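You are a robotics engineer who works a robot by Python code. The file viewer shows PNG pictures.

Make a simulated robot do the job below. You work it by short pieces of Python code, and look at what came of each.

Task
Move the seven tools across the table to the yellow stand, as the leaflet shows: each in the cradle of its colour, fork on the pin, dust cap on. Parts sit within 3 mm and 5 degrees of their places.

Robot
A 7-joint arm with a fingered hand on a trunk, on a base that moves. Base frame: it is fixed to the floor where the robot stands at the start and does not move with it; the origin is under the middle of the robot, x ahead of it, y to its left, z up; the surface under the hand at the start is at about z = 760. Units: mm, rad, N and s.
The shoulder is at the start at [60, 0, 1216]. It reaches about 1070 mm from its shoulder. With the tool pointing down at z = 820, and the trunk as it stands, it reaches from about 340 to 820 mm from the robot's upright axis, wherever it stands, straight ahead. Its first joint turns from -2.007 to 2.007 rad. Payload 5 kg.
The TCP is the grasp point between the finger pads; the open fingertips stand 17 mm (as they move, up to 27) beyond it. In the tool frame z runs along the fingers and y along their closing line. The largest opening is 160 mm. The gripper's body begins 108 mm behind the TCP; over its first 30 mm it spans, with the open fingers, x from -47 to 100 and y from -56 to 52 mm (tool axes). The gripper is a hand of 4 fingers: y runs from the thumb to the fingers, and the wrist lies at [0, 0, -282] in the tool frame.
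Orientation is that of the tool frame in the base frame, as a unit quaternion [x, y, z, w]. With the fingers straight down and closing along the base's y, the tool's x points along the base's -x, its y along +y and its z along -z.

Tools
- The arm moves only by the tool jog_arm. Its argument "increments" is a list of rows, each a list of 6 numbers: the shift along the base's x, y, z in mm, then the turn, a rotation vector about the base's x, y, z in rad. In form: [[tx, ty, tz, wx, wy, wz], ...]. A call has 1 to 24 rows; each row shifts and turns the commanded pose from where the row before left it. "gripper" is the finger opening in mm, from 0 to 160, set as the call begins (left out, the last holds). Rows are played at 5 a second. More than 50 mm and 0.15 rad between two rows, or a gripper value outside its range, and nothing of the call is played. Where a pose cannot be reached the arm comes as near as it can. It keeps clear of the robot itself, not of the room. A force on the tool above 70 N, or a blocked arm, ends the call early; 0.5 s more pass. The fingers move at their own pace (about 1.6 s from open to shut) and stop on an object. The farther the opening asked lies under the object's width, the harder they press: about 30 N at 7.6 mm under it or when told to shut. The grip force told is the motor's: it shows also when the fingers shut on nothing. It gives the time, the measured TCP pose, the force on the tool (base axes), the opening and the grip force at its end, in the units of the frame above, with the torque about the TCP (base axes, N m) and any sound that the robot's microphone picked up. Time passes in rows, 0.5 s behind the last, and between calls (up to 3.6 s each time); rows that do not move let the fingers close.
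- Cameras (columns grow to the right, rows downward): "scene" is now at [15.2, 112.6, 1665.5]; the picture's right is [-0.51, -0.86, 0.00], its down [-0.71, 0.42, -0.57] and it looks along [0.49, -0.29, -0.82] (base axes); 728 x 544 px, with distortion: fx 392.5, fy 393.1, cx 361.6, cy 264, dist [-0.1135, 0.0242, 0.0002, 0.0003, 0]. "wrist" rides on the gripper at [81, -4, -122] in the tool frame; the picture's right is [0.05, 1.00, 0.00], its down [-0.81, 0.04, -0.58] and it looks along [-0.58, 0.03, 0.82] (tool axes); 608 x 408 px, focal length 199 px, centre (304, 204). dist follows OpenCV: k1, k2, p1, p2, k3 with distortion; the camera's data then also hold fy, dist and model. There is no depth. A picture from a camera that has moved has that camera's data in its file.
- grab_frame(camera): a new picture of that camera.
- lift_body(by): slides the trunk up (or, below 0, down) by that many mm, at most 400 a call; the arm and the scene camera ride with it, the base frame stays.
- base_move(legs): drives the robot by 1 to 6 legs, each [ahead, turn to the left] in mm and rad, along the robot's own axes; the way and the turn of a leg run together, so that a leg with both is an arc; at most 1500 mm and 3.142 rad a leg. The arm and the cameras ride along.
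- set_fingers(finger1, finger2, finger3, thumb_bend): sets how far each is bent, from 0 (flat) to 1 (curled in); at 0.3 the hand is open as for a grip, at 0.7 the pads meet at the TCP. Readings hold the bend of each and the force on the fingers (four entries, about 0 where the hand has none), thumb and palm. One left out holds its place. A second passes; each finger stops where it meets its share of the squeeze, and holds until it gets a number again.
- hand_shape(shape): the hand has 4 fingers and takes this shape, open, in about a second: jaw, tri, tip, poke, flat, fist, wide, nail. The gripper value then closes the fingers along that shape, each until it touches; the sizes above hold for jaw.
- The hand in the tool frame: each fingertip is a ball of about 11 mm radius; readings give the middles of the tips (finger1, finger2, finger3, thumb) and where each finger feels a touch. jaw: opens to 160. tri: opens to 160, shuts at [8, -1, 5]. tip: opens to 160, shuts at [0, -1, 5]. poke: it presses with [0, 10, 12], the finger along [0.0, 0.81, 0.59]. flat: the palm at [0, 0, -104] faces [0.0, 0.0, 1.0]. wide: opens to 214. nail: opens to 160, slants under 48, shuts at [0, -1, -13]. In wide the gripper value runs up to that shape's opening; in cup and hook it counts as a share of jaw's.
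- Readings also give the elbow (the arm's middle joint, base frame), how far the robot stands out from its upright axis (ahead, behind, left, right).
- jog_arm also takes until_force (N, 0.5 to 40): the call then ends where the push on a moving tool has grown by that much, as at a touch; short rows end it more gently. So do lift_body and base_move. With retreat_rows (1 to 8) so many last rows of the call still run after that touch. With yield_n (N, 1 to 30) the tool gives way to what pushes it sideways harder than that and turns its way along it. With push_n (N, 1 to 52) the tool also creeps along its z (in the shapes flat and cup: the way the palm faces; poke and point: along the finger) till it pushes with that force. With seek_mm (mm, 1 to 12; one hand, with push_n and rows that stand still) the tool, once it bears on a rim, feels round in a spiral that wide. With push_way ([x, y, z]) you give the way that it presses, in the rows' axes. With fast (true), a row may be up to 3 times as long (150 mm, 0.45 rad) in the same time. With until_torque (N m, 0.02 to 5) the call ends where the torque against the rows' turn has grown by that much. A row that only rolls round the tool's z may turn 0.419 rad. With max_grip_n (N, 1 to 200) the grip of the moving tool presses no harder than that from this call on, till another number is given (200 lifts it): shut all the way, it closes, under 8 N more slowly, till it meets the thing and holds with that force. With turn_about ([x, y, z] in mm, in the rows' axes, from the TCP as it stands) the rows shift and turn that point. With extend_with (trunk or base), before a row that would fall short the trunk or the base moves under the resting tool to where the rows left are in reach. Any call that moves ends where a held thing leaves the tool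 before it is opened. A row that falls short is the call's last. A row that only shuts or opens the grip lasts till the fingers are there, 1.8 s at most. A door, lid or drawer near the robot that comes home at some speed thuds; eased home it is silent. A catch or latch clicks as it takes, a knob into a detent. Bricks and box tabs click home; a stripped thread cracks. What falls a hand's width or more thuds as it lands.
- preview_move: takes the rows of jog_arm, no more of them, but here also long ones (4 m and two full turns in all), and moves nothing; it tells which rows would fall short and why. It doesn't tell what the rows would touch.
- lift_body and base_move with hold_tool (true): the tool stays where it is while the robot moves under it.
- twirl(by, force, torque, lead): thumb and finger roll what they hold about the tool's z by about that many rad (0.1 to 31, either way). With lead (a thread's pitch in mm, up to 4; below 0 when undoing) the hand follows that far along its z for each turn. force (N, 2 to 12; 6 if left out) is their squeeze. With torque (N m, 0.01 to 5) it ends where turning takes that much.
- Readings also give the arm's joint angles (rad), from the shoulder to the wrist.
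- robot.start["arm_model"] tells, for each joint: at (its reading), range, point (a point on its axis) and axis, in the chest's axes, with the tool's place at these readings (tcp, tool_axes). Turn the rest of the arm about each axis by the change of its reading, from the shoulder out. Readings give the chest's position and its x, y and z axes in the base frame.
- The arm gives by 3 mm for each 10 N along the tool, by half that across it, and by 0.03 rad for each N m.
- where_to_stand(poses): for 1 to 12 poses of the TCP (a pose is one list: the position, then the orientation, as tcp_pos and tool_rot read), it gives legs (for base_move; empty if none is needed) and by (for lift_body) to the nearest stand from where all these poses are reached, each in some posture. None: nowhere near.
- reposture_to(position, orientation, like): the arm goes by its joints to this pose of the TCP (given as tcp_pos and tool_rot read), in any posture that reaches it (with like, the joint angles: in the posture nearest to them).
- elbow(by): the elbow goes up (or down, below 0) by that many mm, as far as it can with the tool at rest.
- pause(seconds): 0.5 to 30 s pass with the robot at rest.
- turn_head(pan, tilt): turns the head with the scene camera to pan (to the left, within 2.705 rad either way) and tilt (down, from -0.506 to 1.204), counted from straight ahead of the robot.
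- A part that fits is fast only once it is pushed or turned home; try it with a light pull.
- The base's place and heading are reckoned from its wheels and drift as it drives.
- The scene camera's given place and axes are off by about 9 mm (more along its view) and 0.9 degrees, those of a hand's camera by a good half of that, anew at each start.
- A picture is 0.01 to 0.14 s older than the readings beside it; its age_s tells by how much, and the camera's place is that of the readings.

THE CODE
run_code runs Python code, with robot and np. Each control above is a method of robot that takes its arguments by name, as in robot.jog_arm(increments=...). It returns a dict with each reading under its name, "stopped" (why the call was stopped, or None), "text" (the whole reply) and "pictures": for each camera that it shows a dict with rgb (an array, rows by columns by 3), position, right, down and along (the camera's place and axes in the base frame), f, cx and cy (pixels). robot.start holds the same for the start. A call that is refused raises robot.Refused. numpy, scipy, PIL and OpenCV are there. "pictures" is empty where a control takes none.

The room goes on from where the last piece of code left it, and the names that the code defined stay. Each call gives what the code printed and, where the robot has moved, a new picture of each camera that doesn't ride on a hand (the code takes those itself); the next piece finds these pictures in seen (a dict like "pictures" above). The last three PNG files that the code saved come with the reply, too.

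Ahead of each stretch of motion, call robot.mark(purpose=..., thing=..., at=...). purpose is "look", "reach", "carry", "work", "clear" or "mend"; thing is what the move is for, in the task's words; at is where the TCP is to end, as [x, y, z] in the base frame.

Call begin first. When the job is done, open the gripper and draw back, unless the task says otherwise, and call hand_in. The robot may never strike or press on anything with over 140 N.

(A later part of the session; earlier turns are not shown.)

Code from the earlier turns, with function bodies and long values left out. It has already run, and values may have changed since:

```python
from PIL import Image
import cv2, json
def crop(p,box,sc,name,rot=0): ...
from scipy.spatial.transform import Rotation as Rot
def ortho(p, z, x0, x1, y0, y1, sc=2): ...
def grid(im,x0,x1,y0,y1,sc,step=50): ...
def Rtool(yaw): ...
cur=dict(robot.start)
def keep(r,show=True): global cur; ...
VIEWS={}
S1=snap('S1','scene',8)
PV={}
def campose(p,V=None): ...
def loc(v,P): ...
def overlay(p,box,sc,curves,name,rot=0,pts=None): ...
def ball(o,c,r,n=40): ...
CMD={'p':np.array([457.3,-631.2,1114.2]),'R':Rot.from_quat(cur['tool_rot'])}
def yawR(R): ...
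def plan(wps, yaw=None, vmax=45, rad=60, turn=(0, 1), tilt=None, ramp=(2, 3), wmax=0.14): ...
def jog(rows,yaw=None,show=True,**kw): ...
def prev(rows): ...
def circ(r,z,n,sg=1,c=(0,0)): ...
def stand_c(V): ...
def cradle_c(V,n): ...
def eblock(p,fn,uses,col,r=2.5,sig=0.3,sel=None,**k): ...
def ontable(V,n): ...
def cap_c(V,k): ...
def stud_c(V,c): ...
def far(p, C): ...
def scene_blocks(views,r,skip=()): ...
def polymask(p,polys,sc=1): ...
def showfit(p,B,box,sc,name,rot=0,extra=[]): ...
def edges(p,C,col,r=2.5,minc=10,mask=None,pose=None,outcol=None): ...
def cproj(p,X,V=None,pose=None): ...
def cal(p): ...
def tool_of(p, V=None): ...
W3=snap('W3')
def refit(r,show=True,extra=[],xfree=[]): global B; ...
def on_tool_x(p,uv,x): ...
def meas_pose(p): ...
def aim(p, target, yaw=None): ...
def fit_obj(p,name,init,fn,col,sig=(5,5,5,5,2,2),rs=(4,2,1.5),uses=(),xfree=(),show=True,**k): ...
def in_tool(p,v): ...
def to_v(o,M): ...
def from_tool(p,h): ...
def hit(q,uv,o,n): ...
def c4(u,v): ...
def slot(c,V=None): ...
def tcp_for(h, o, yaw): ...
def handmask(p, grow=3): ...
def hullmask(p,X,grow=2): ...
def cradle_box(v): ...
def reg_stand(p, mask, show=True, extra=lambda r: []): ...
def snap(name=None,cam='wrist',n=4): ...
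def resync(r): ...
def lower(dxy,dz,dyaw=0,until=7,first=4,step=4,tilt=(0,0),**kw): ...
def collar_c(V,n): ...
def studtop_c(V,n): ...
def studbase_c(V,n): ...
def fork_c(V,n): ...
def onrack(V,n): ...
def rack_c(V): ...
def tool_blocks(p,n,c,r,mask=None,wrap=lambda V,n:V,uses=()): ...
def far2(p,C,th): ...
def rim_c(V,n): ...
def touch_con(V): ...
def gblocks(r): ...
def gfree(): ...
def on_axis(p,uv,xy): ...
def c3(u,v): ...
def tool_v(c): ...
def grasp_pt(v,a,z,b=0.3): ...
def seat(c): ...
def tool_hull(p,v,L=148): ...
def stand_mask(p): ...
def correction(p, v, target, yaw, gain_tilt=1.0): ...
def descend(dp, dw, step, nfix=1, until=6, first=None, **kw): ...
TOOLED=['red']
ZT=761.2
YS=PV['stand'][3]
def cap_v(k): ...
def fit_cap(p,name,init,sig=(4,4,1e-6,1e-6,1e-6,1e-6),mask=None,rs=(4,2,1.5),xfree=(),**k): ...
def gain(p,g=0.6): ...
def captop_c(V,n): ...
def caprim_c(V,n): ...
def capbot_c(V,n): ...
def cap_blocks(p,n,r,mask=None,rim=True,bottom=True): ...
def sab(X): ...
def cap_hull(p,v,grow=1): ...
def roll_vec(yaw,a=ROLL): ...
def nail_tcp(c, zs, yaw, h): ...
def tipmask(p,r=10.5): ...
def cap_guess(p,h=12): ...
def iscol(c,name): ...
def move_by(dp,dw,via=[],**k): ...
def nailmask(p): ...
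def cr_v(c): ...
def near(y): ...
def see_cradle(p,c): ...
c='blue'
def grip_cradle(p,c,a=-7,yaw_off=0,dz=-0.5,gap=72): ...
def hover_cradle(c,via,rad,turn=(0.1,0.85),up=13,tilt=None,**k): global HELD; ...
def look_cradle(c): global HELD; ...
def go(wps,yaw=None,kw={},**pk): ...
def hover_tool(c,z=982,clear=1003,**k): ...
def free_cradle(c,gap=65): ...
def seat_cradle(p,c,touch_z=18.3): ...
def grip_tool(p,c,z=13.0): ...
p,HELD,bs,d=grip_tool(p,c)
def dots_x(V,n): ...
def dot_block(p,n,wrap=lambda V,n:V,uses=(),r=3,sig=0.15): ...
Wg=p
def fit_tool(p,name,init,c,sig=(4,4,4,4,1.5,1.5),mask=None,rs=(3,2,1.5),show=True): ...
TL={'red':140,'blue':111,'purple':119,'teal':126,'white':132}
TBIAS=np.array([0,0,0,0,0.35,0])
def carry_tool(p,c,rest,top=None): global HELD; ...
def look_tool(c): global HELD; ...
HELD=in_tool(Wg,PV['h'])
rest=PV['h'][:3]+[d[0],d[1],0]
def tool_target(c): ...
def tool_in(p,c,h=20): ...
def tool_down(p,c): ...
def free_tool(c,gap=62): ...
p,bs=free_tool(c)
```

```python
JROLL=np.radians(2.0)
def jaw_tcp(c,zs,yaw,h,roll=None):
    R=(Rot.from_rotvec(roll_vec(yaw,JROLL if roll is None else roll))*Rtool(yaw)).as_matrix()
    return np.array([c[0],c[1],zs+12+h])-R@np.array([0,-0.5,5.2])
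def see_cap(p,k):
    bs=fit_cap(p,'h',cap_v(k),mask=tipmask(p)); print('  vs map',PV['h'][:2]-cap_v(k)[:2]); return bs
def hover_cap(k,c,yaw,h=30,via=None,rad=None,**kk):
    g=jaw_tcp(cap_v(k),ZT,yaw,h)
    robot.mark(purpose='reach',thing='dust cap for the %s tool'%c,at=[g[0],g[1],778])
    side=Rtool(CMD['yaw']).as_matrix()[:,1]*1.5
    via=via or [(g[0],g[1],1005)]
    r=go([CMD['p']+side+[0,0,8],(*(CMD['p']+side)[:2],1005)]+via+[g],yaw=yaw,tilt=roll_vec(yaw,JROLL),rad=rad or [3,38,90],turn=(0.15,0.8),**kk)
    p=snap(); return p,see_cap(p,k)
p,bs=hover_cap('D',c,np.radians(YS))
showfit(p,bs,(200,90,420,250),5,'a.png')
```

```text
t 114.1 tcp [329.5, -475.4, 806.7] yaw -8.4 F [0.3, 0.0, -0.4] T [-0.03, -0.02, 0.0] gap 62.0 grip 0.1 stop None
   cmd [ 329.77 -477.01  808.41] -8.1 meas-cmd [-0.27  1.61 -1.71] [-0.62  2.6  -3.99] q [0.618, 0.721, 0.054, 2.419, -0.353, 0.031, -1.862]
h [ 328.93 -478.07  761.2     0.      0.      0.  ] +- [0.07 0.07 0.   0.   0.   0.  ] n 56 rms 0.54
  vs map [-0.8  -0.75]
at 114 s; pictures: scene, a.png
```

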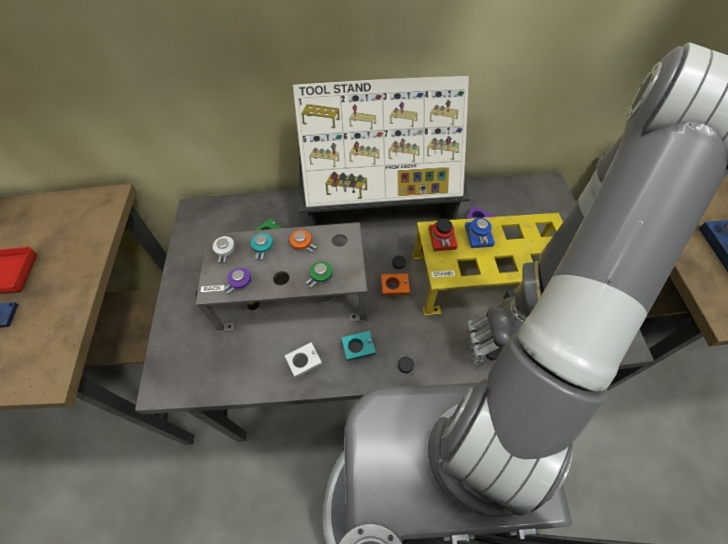

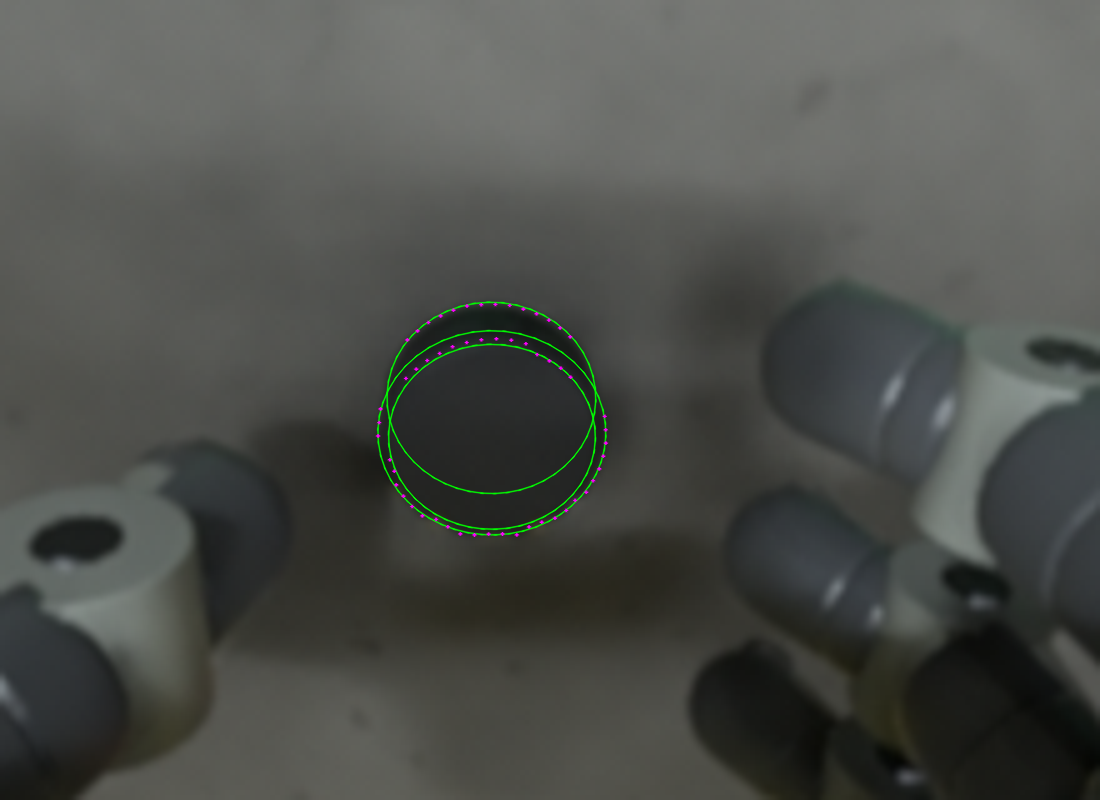

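```python
def grip_cap(p,zs=ZT,roll=None,gap=47):
    v=PV['h'].copy(); g=jaw_tcp(v,zs,CMD['yaw'],0,roll); t,R=tool_of(p); d=g-t
    fast=-d[2]-4; n=int(np.ceil(fast/5))
    rows=[[d[0]/2*(i<2),d[1]/2*(i<2),-fast/n,0,0,0] for i in range(n)]+[[0,0,-1.5,0,0,0]]*5
    z0=CMD['p'][2]-cur['tcp_pos'][2]
    r=jog(rows,until_force=2.5,gripper=gap,show=False); print('  down',r['tcp_pos'],r['force'],r['stopped'],r.get('touch'),r['fingertips'])
    r=jog([[0]*6],gripper=0,max_grip_n=6,push_n=3,show=False); CMD['p'][2]=r['tcp_pos'][2]+z0
    print('  shut',r['tcp_pos'],r['force'],r['finger_gap'],r['finger forces'],'\n  touch',r.get('touch'),'\n  tips',r['fingertips'])
    p=snap(); bs=fit_cap(p,'h',v,sig=(3,3,1,1e-6,2,2),mask=tipmask(p)); h=in_tool(p,PV['h']); print('  held',h[0])
    return p,h,bs
p,HELD,bs=grip_cap(p); showfit(gain(p)|{'name':p['name']},[],(240,130,380,240),8,'a.png'); showfit(p,bs,(240,130,380,240),8,'b.png')
```

```text
t: 116.2
tcp_pos: [328.8, -478.2, 780.2]
tool_rot: [0.073, 0.997, 0.016, 0.0]
force: [0.6, 0.5, 0.8]
ft_torque: [0.0, -0.01, -0.01]
finger_gap: 46.5
grip_force: 0.1
shape: jaw
bend: [0.59, 0.58, 0.59, 0.58]
finger forces: [0.0, 0.0, 0.0, 0.0, 0.6, 0.0]
fingertips: [[30.2, 33.6, 5.6], [0.3, 34.6, 6.3], [-29.8, 34.4, 5.8], [0.0, -35.8, 4.4]]
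touch: [-, -, -, [-3.6, -39.9, 19.5]]
joint angles: [0.595, 0.805, 0.019, 2.388, -0.342, -0.037, -1.841]
elbow: [309.0, -476.2, 1456.3]
joints allow a turn about the tool's z of: [6.283, -3.316]
trunk travel left (down, up): [-825.0, 165.0]
robot x, y, heading: [34.0, -246.9, -0.2]
stands out: [412.0, 302.0, 345.0, 345.0]
chest position: [35.2, -249.2, 1215.5]
chest axes: [[0.9809, -0.1943, -0.0001], [0.1943, 0.9809, 0.0], [0.0001, 0.0, 1.0]]
head pan, tilt: [-0.028, 1.0]
stopped in row 8: the force on the tool changed by as much as was asked; the commanded pose now lies on the row's line, as far along as the tool got
  down [328.8, -478.2, 780.2] [0.6, 0.5, 0.8] stopped in row 8: the force on the tool changed by as much as was asked; the commanded pose now lies on the row's line, as far along as the tool got [None, None, None, [-3.6, -39.9, 19.5]] [[30.2, 33.6, 5.6], [0.3, 34.6, 6.3], [-29.8, 34.4, 5.8], [0.0, -35.8, 4.4]]
  shut [328.7, -478.6, 780.1] [-1.6, 0.1, 2.2] 24.7 [0.0, 0.3, 0.1, 0.1, 2.6, 0.1] 
  touch [None, [-2.1, 19.9, 7.2], None, [-1.4, -30.9, 18.1]] 
  tips [[30.8, 14.0, 7.5], [-0.2, 29.8, 7.1], [-29.2, 14.1, 6.5], [-0.3, -29.4, 4.1]]
h [ 330.84 -477.5   757.33    0.      2.04   -2.31] +- [0.28 0.15 0.4  0.   0.83 0.55] n 42 rms 0.52
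  held [-2.41  0.49 21.81]
at 118 s; pictures: scene, a.png, b.png
```

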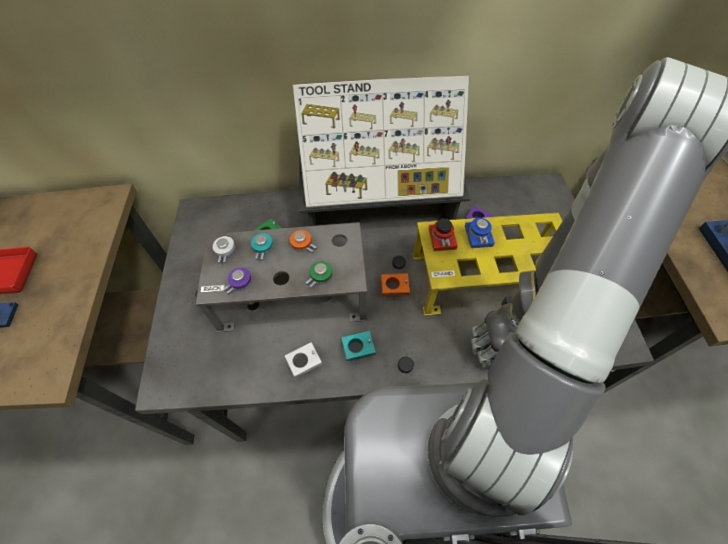

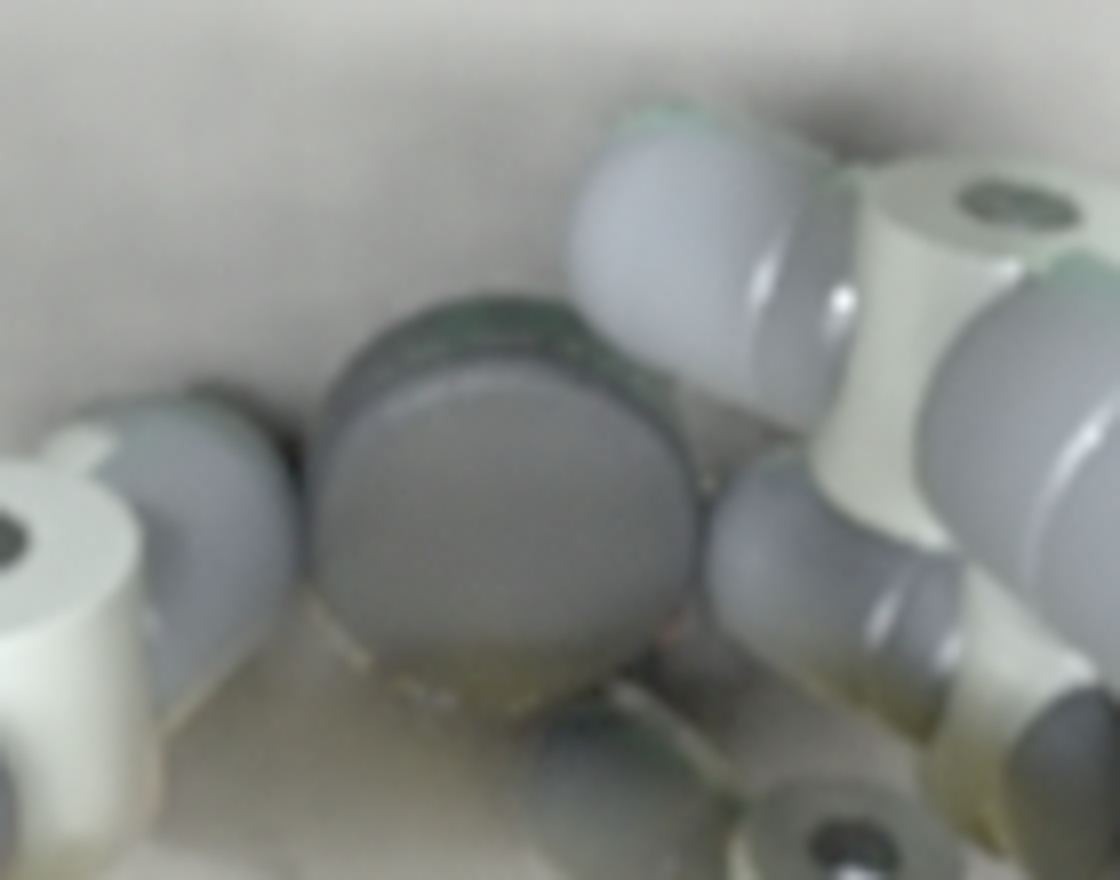

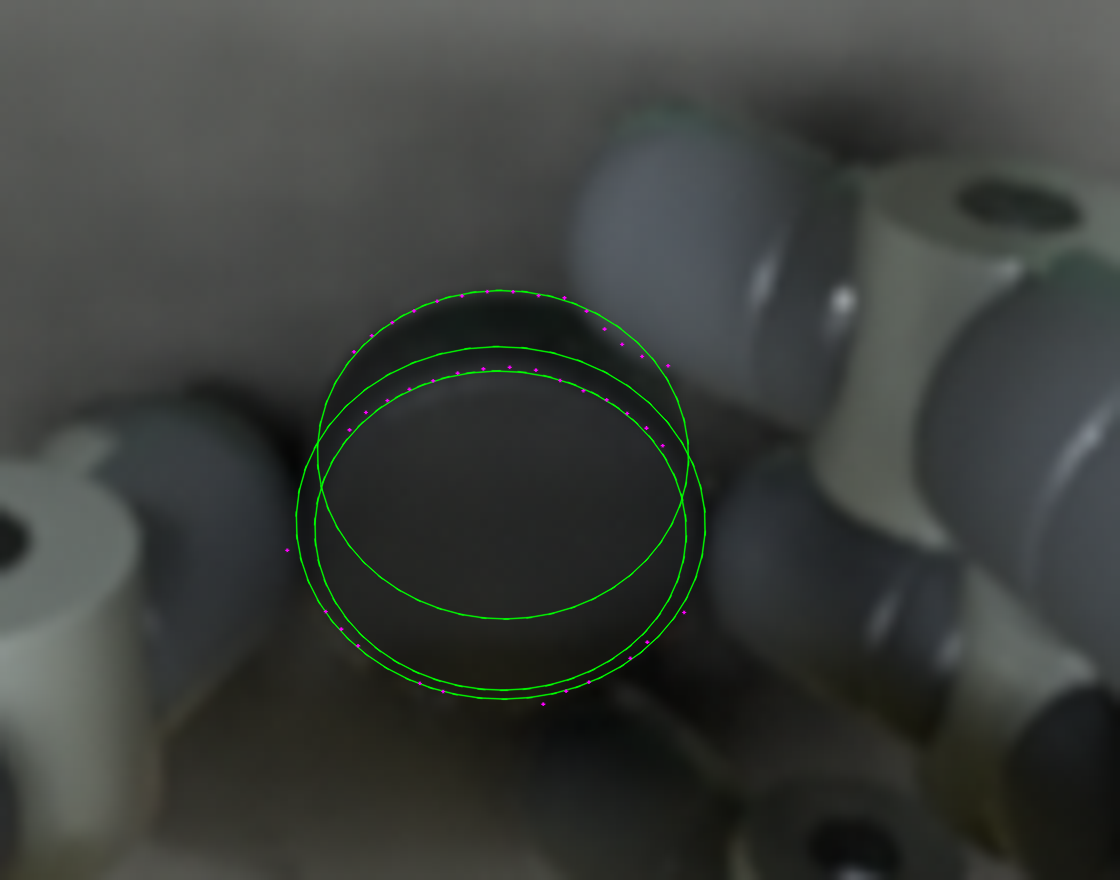

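```python
print(CMD['p'],cur['tcp_pos'])
robot.mark(purpose='mend',thing='dust cap for the blue tool, grip too high',at=[329,-478,761])
r=jog([[0,0,1.5,0,0,0],[0,0,3,0,0,0],[0,0,8,0,0,0],[0,0,6,0,0,0]],gripper=56,max_grip_n=200)
r=robot.hand_shape(shape='nail'); keep(r)
r=jog([[0]*6],gripper=47); print(r['fingertips'],r['bend'])
p=snap(); bs=see_cap(p,'D')
showfit(p,bs,(200,90,420,250),5,'a.png')
```

```text
[ 328.42 -478.91  781.81] [328.7, -478.6, 780.1]
t 119.1 tcp [328.9, -478.2, 796.6] yaw -8.5 F [0.3, 1.4, 0.0] T [-0.04, 0.03, 0.01] gap 55.7 grip 0.0 stop None
   cmd [ 328.42 -478.91  800.31] -8.1 meas-cmd [ 0.48  0.71 -3.71] [-0.62  2.63 -5.99] q [0.614, 0.747, 0.04, 2.41, -0.361, 0.009, -1.848]
t 120.0 tcp [329.2, -478.4, 796.3] yaw -8.5 F [0.0, -0.5, 0.2] T [0.0, 0.02, 0.01] gap 160.0 grip 0.2 stop None
t 122.9 tcp [329.2, -478.4, 796.3] yaw -8.5 F [0.4, 0.4, 0.3] T [0.06, -0.03, -0.02] gap 48.0 grip 0.0 stop None
   cmd [ 328.42 -478.91  800.31] -8.1 meas-cmd [ 0.78  0.51 -4.01] [-0.62  2.63 -5.99] q [0.616, 0.749, 0.04, 2.409, -0.361, 0.009, -1.848]
[[30.0, 124.4, -13.7], [0.7, 33.2, -12.3], [-30.6, 122.5, -12.4], [0.0, -35.3, -13.2]] [0.03, 0.63, 0.03, 0.46]
h [ 329.39 -476.92  761.2     0.      0.      0.  ] +- [0.07 0.07 0.   0.   0.   0.  ] n 51 rms 0.56
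  vs map [-0.34  0.41]
at 123 s; pictures: scene, a.png
```

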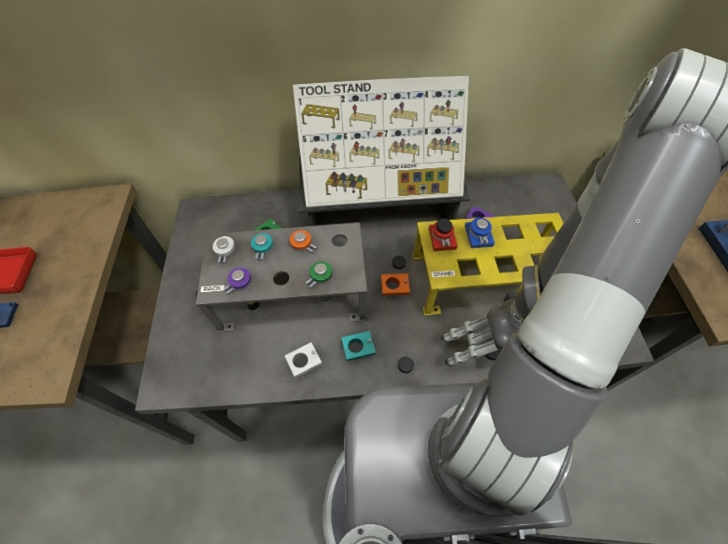

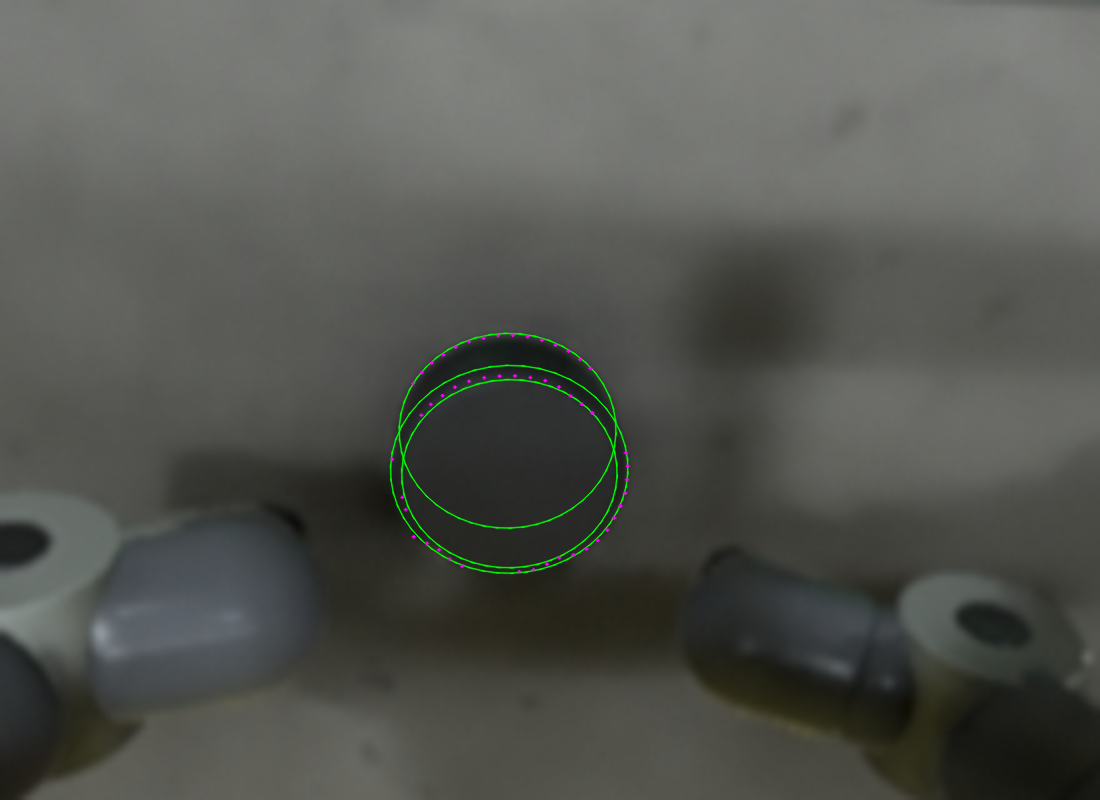

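```python
NROLL=np.radians(1.4)
def nail_R(yaw): return Rot.from_rotvec(roll_vec(yaw,NROLL))*Rtool(yaw)
def nail_tcp(c,zs,yaw,h):
    return np.array([c[0],c[1],zs+12+h])-nail_R(yaw).as_matrix()@np.array([0,-1.2,-13.])
def grip_cap(p,zs=ZT):
    v=PV['h'].copy(); g=nail_tcp(v,zs,CMD['yaw'],0); t,R=tool_of(p); d=g-t
    w=(nail_R(CMD['yaw'])*CMD['R'].inv()).as_rotvec()
    fast=-d[2]-3.5; n=int(np.ceil(fast/5))
    rows=[[d[0]/2*(i<2),d[1]/2*(i<2),-fast/n,*(w/2*(i<2))] for i in range(n)]+[[0,0,-1.5,0,0,0]]*5
    z0=CMD['p'][2]-cur['tcp_pos'][2]
    r=robot.jog_arm(increments=[[float(a) for a in q] for q in rows],until_force=2.5); keep(r,False)
    CMD['p'][:2]+=d[:2]; CMD['R']=Rot.from_rotvec(w)*CMD['R']
    print('  down',r['tcp_pos'],r['force'],'touched' if r['stopped'] else 'NO TOUCH',r.get('touch'))
    r=jog([[0]*6],gripper=28,max_grip_n=6,push_n=3,show=False); CMD['p'][2]=r['tcp_pos'][2]+1.0
    print('  shut',r['tcp_pos'],r['force'],r['finger_gap'],r['finger forces'],'\n  touch',r.get('touch'),'\n  tips',r['fingertips'])
    p=snap(); bs=fit_cap(p,'h',v,sig=(3,3,.4,1e-6,1,1),mask=tipmask(p)); h=in_tool(p,PV['h']); print('  held',h[0])
    return p,h,bs
p,HELD,bs=grip_cap(p); showfit(p,bs,(240,150,380,260),8,'b.png')
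```

```text
down [329.1, -476.6, 759.1] [0.5, 0.3, 0.7] touched [None, None, None, [-0.4, -35.9, -1.9]]
  shut [329.5, -475.0, 760.5] [1.3, 2.3, 6.2] 34.7 [2.7, 4.1, 3.0, 0.1, 4.6, 0.1] 
  touch [[29.9, 111.2, 4.4], [-0.6, 19.3, -12.3], [-29.9, 112.7, 3.8], [1.1, -19.3, -12.7]] 
  tips [[29.4, 111.5, -4.9], [1.0, 26.8, -12.2], [-29.8, 112.0, -5.1], [0.1, -28.9, -14.7]]
h [ 329.42 -474.    760.37    0.      0.32    0.09] +- [0.21 0.1  0.24 0.   0.56 0.46] n 46 rms 0.59
  held [-1.47 -0.22 -0.92]
at 128 s; pictures: scene, b.png
```

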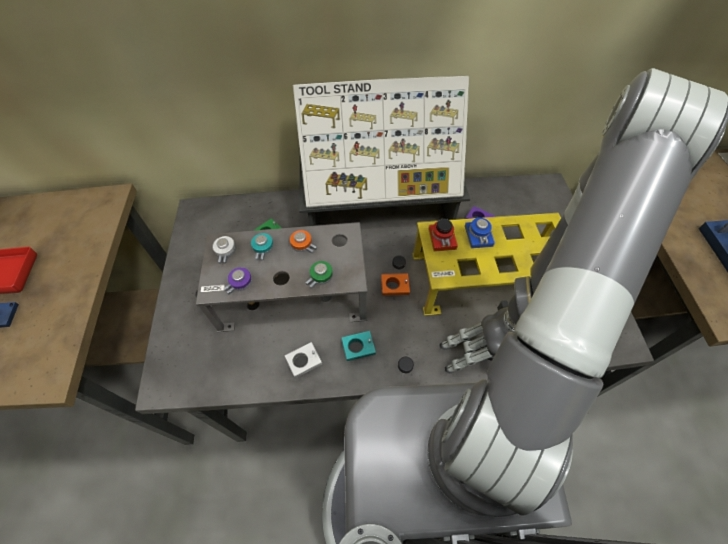

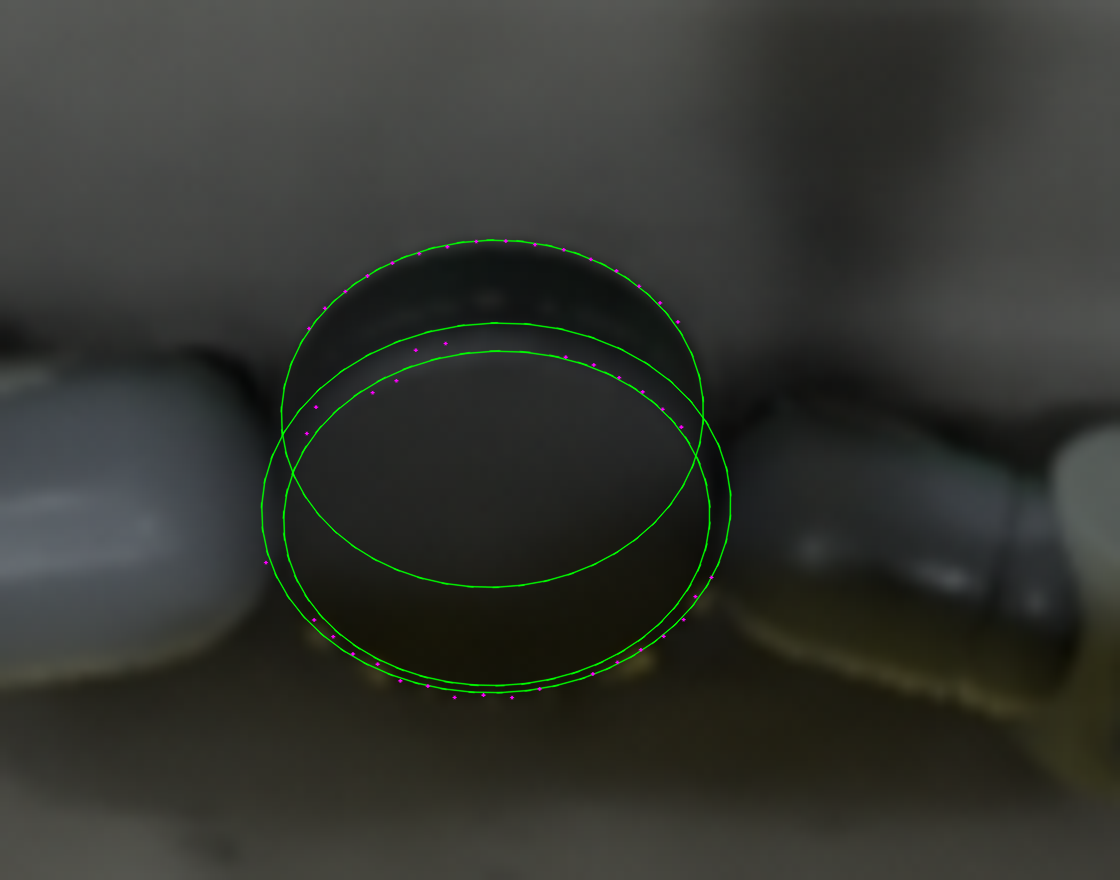

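```python
u=PV['u_blue']
robot.mark(purpose='carry',thing='dust cap for the blue tool',at=[u[0],u[1],937])
def lift_cap():
    global HELD
    r=jog([[0,0,4,0,0,0]]+[[0,0,8,0,0,0]]*4); print('  touch',r.get('touch'),'\n  tips',r['fingertips'],r['finger forces'])
    p=snap(n=6); bs=fit_cap(p,'h',from_tool(p,HELD),sig=(2,2,1,1e-6,3,3),mask=tipmask(p),rs=(3,2,1.5)); HELD=in_tool(p,PV['h']); print('  held',HELD[0])
    return p,bs
p,bs=lift_cap(); showfit(p,bs,(240,150,380,260),8,'b.png')
```

```text
t 129.0 tcp [328.4, -476.4, 794.7] yaw -7.9 F [0.8, 0.0, 0.2] T [0.02, -0.01, 0.02] gap 33.5 grip 5.6 stop None
   cmd [ 329.16 -477.1   797.5 ] -8.1 meas-cmd [-0.76  0.7  -2.8 ] [0.02 5.7  4.15] q [0.581, 0.759, 0.019, 2.41, -0.372, -0.012, -1.82]
  touch [None, [-1.4, 18.7, -11.9], None, [0.8, -19.5, -13.6]] 
  tips [[29.2, 94.0, 5.3], [1.0, 26.8, -12.2], [-30.4, 99.9, 3.4], [0.1, -28.9, -14.7]] [0.0, 4.7, 0.0, 0.1, 4.8, 0.0]
h [ 329.63 -476.13  795.06    0.04   -2.24    0.93] +- [0.26 0.1  0.3  0.   0.62 0.46] n 47 rms 0.43
  held [-1.15 -0.46 -1.34]
at 129 s; pictures: scene, b.png
```

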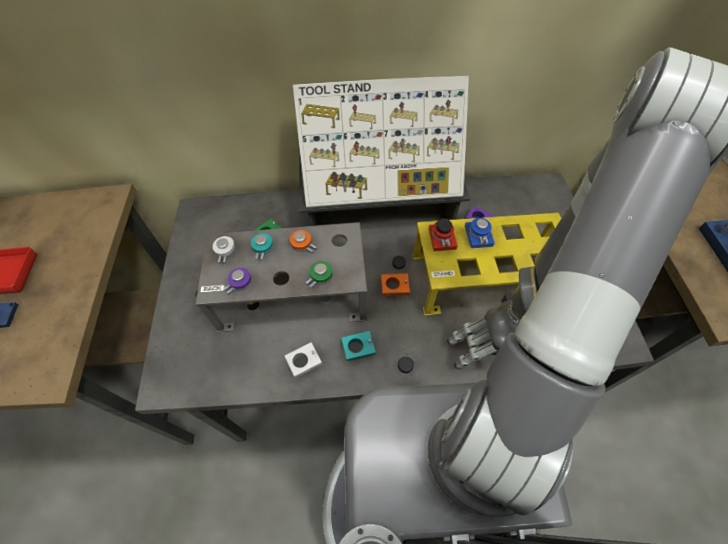

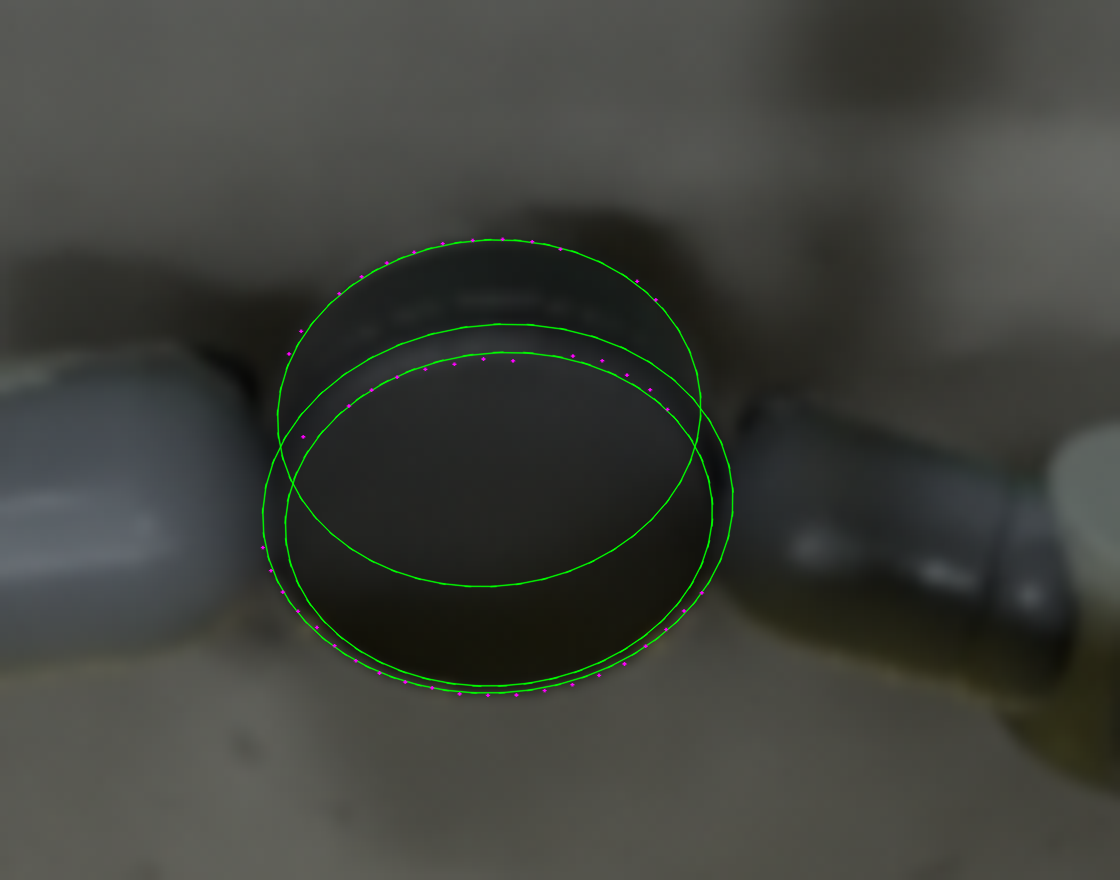

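```python
def nailmask(p):
    m=handmask(p); t,R=tool_of(p); o=campose(p)[0]; m=m.astype(np.uint8)
    for i in (1,3):
        sg=-1 if i==3 else 1; tip=p['tips'][i]
        ch=[(tip,12),(tip+[0,sg*26,-10],15),(np.array([0,sg*80,-62]),19),(np.array([0,sg*45,-100]),20)]
        for (a,ra),(b,rb) in zip(ch[:-1],ch[1:]):
            q=np.concatenate([cproj(p,ball(o,t+R@a,ra,16)),cproj(p,ball(o,t+R@b,rb,16))]); cv2.fillConvexPoly(m,cv2.convexHull(np.round(q).astype(np.int32)),1)
    return m.astype(bool)
def cap_hull(p,v,grow=1): return hullmask(p,loc(v,np.concatenate([circ(19,0,20)[:,0],circ(19,14.7,20)[:,0]])),grow)
def look_cap(c):
    global HELD
    u=PV['u_'+c]; p=snap(n=6); v=from_tool(p,HELD)
    bs=reg_stand(p,stand_mask(p)|cap_hull(p,v)|nailmask(p))
    bs+=fit_cap(p,'h',from_tool(p,HELD),sig=(1.5,1.5,.5,1e-6,1.5,1.5),mask=tipmask(p),rs=(3,2,1.5)); HELD=in_tool(p,PV['h'])
    bs+=fit_tool(p,'u2',u,c,sig=(1,1,.2,1,.1,.1),mask=tipmask(p)|cap_hull(p,PV['h'],2),rs=(2,1.5))
    t,R=tool_of(p); tc=(np.array(p['touch'][1])+np.array(p['touch'][3]))/2 if p['touch'] and p['touch'][1] and p['touch'][3] else None
    print('  held',HELD[0],'touch mid',tc,'cap-stud',PV['h'][:3]-u[:3],PV['h'][:3]-PV['u2'][:3])
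    showfit(p,bs,(200,100,420,270),5.5,'k.png')
    return p,bs
def carry_cap(c,yaw,via=None,rad=None,turn=(0.3,0.9),top=990,**k):
    u=PV['u_'+c]; R=nail_R(yaw); T=np.array([u[0],u[1],u[2]+20.3+8])-R.as_matrix()@HELD[0]
    via=via if via is not None else [(CMD['p'][0],CMD['p'][1],top)]
    r=go(via+[(T[0],T[1],top),T],yaw=yaw,tilt=roll_vec(yaw,NROLL),rad=rad or [70,30],turn=turn,vmax=k.pop('vmax',38),**k); print('  touch',r.get('touch'))
    return look_cap(c)
p,bs=carry_cap(c,np.radians(YS-60))
```

```text
t 132.5 tcp [592.0, -509.4, 946.9] yaw -68.0 F [0.2, -1.0, -1.0] T [-0.03, 0.01, -0.01] gap 33.2 grip 5.9 stop None
   cmd [ 592.62 -510.97  952.04] -68.1 meas-cmd [-0.62  1.57 -5.14] [0.72 1.52 2.81] q [0.405, 0.654, 0.164, 1.78, -0.337, 0.817, -0.974]
  touch [None, [-0.2, 18.4, -12.1], None, [-0.2, -18.0, -14.0]]
view [ 0.39  0.25  0.38 -1.74  0.69 -1.14] +- [0.08 0.07 0.08 0.54 0.91 0.43] n 112 rms 0.18
h [ 592.31 -510.03  948.46  -60.3    -1.04   -0.71] +- [0.12 0.2  0.23 0.   0.45 0.53] n 52 rms 0.36
u2 [ 592.63 -511.4   925.11   -7.32   -0.2     0.24] +- [0.11 0.16 0.19 0.26 0.1  0.1 ] n 35 rms 0.43 dots []
  held [-1.72 -0.38 -0.76] touch mid [ -0.2    0.2  -13.05] cap-stud [-0.29  2.2  23.39] [-0.32  1.38 23.36]
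at 132 s; pictures: scene, k.png
```

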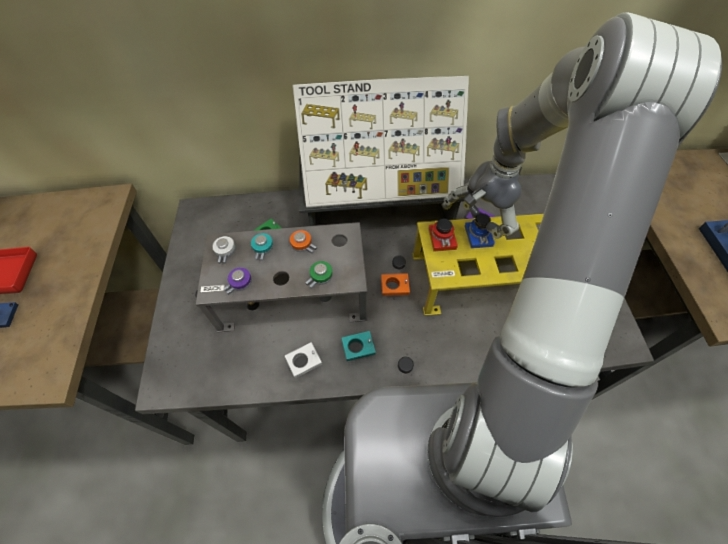

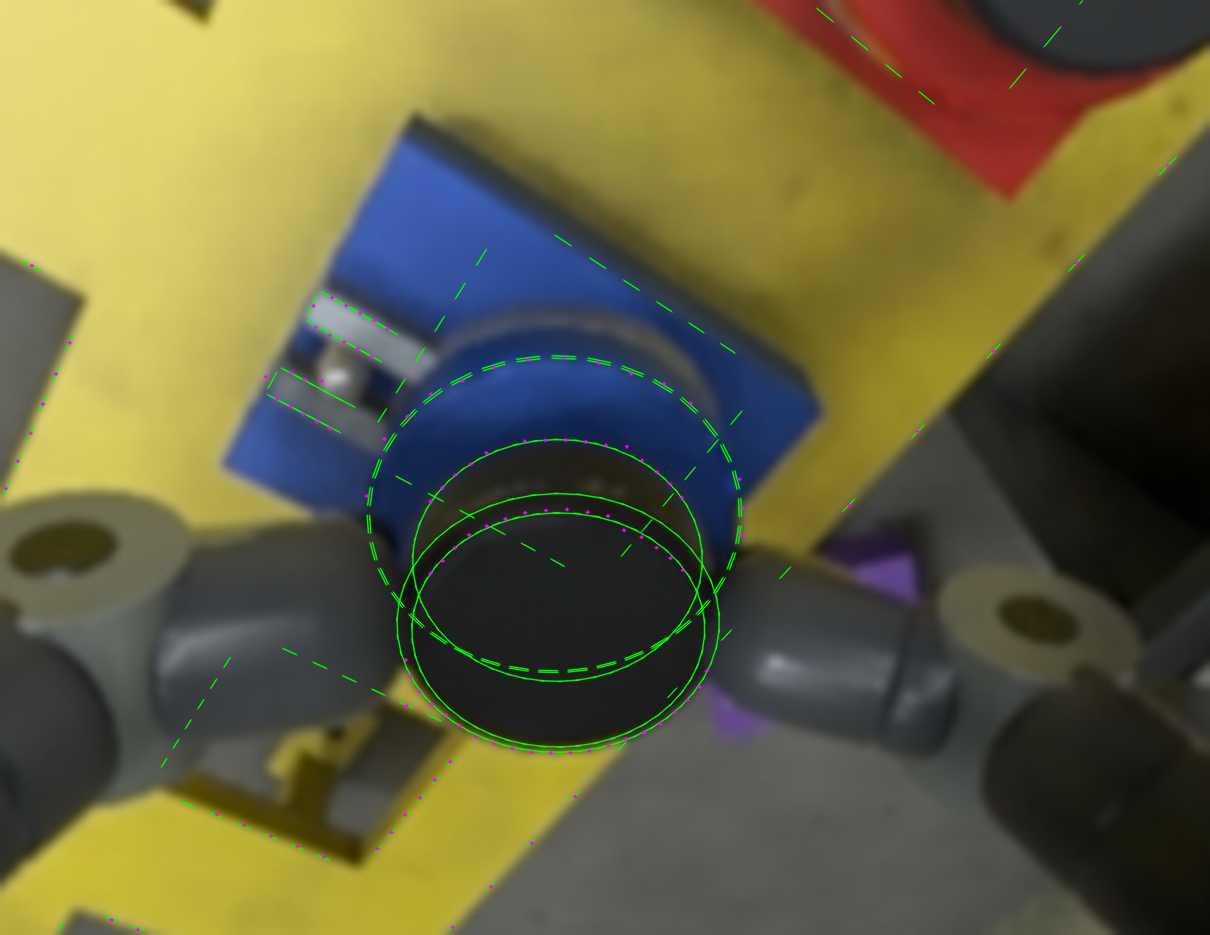

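```python
def rebias():
    CMD['p']=np.array(cur['tcp_pos'])-[0.3,0,-0.8]
def cap_down(p,c):
    u=PV['u_'+c]; tg=u[:3]*.3+PV['u2'][:3]*.7; d=tg+[0,0,11.2]-PV['h'][:3]; above=PV['h'][2]-tg[2]-20.4
    r=descend(d,np.zeros(3),3,1,until=4,first=float(np.clip(above*.3,.3,2.5)),show=False); print('  down',r['tcp_pos'],r['force'],r['stopped'])
    p,bs=look_cap(c); h=PV['h'][2]-tg[2]-12.2; print('  above collar %.1f'%h)
    if h>2.5: raise RuntimeError('cap not down')
    return p,bs
def free_cap(c):
    u=PV['u_'+c]
    robot.mark(purpose='clear',thing='dust cap on the %s tool'%c,at=list(CMD['p']+[0,0,45]))
    r=jog([[0]*6,[0]*6,[0,0,4,0,0,0],[0,0,11,0,0,0],[0,0,16,0,0,0],[0,0,14,0,0,0]],gripper=47,max_grip_n=200); rebias()
    p=snap(n=6); v=np.array([u[0],u[1],u[2]+12.2,0,0,0])
    bs=reg_stand(p,stand_mask(p)|cap_hull(p,v)|nailmask(p))
    bs+=fit_cap(p,'q_'+c,v,sig=(2,2,1,1e-6,2,2),mask=tipmask(p),rs=(3,2,1.5))
    bs+=fit_tool(p,'u2',u,c,sig=(1,1,.3,1,.1,.1),mask=tipmask(p)|cap_hull(p,PV['q_'+c],2),rs=(2,1.5))
    print('  cap-tool',PV['q_'+c][:3]-PV['u2'][:3],'cap-slot',PV['q_'+c][:3]-slot(c))
    showfit(p,bs,(200,80,420,250),5.5,'q.png')
    return p,bs
p,bs=cap_down(p,c); p,bs=free_cap(c)
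```

```text
down [593.9, -511.4, 935.4] [-0.1, -0.5, -0.3] None
view [-0.1   0.83  0.52 -1.44  0.53 -0.42] +- [0.07 0.07 0.08 0.53 0.85 0.42] n 105 rms 0.20
h [ 593.6  -512.32  936.46  -60.26   -1.48   -1.26] +- [0.12 0.2  0.23 0.   0.45 0.55] n 53 rms 0.34
u2 [ 592.91 -511.71  925.02   -7.69   -0.21    0.24] +- [0.13 0.16 0.19 0.26 0.1  0.1 ] n 30 rms 0.46 dots []
  held [-1.99 -0.46 -0.52] touch mid [ -0.4    0.15 -13.45] cap-stud [ 1.   -0.1  11.39] [ 0.69 -0.61 11.44]
  above collar -0.8
t 136.6 tcp [592.4, -513.1, 981.1] yaw -68.1 F [-0.5, 0.7, 0.9] T [-0.01, 0.0, 0.0] gap 47.6 grip 0.1 stop None
   cmd [ 592.94 -512.59  984.87] -68.1 meas-cmd [-0.54 -0.51 -3.77] [ 2.94 -2.37  0.04] q [0.415, 0.6, 0.171, 1.768, -0.346, 0.894, -1.011]
view [ 0.2   0.8   0.35 -0.67  0.43 -0.58] +- [0.14 0.09 0.09 0.6  1.12 0.41] n 126 rms 0.17
q_blue [ 593.63 -511.77  936.66    0.      0.04   -1.17] +- [0.17 0.23 0.37 0.   0.64 0.75] n 53 rms 0.30
u2 [ 592.81 -511.84  925.02   -7.67   -0.2     0.23] +- [0.1  0.18 0.26 0.26 0.1  0.1 ] n 41 rms 0.37 dots []
  cap-tool [ 0.81  0.07 11.64] cap-slot [-0.4  -0.08 35.44]
at 137 s; pictures: scene, k.png, q.png
```

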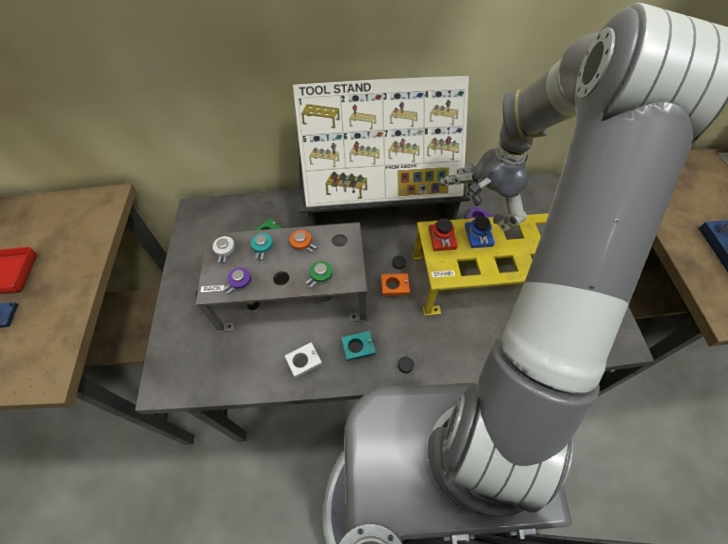

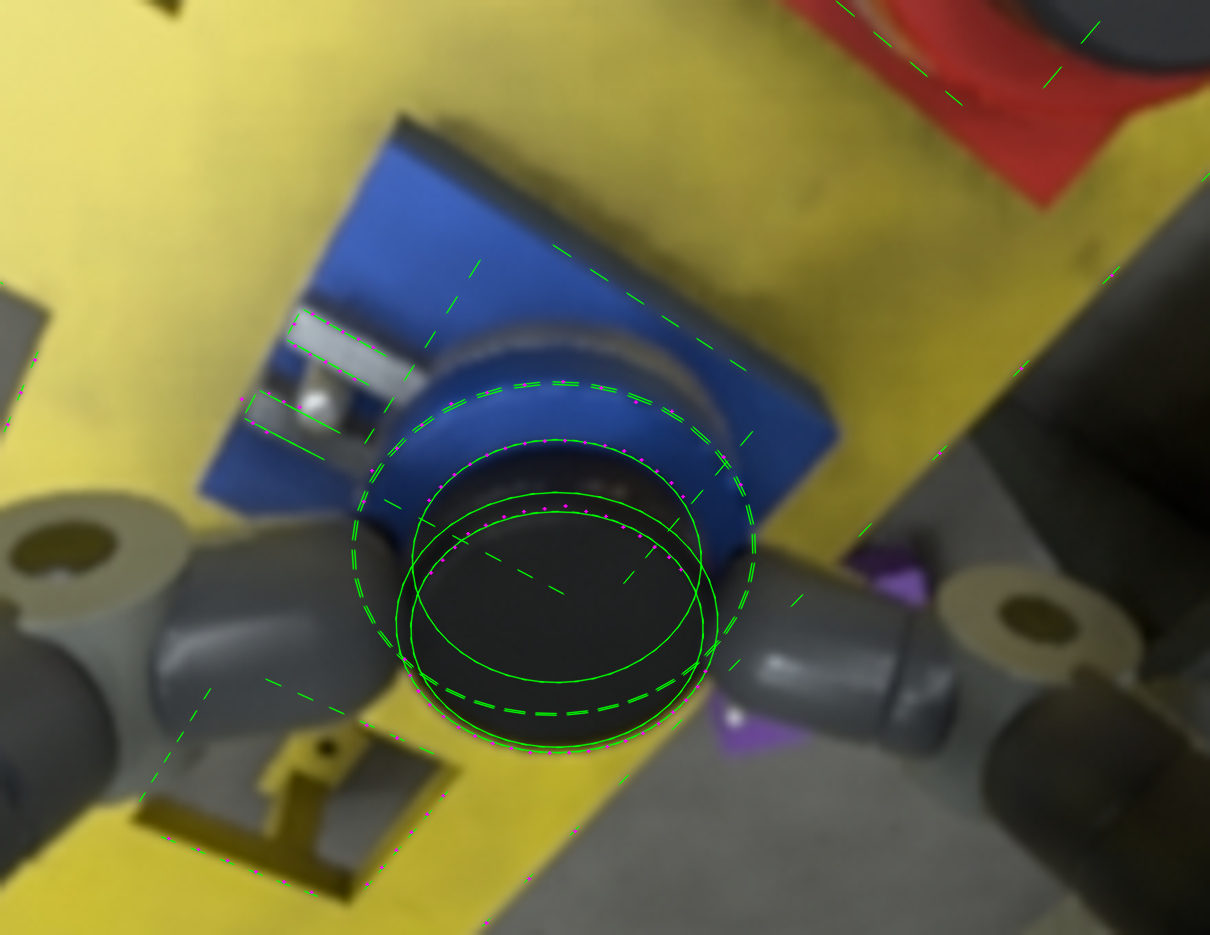

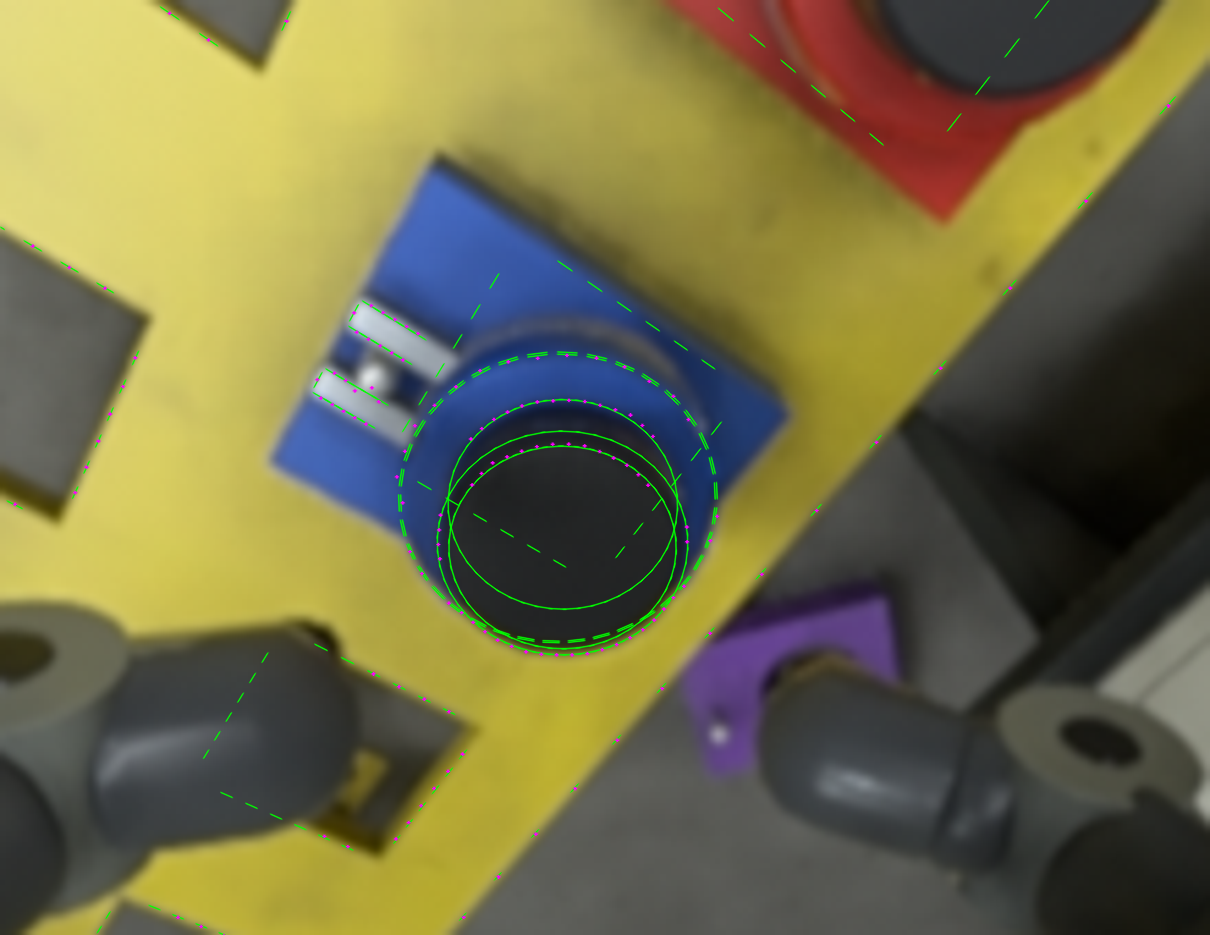

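```python
Wq=p; Sq=snap(cam='scene',n=6)
crop(Wq,(0,0,608,408),2.2,'a.png')
a=grid(ortho(cal(S1),786,700,950,-750,150,1.6),700,950,-750,150,1.6,50)
b=grid(ortho(cal(W3),786,700,950,-750,150,1.6),700,950,-750,150,1.6,50)
Wt=[q for q in VIEWS.values() if q['cam']=='wrist' and q['tcp'][2]>1090 and abs(q['tcp'][1]+424)<5][0]
cc_=grid(ortho(cal(Wt),786,700,950,-750,150,1.6),700,950,-750,150,1.6,50)
Image.fromarray(np.vstack([a,b,cc_])).save('b.png')
crop(S1,(240,170,520,240),5.2,'c.png')
```

```text
at 137 s; pictures: a.png, b.png, c.png
```

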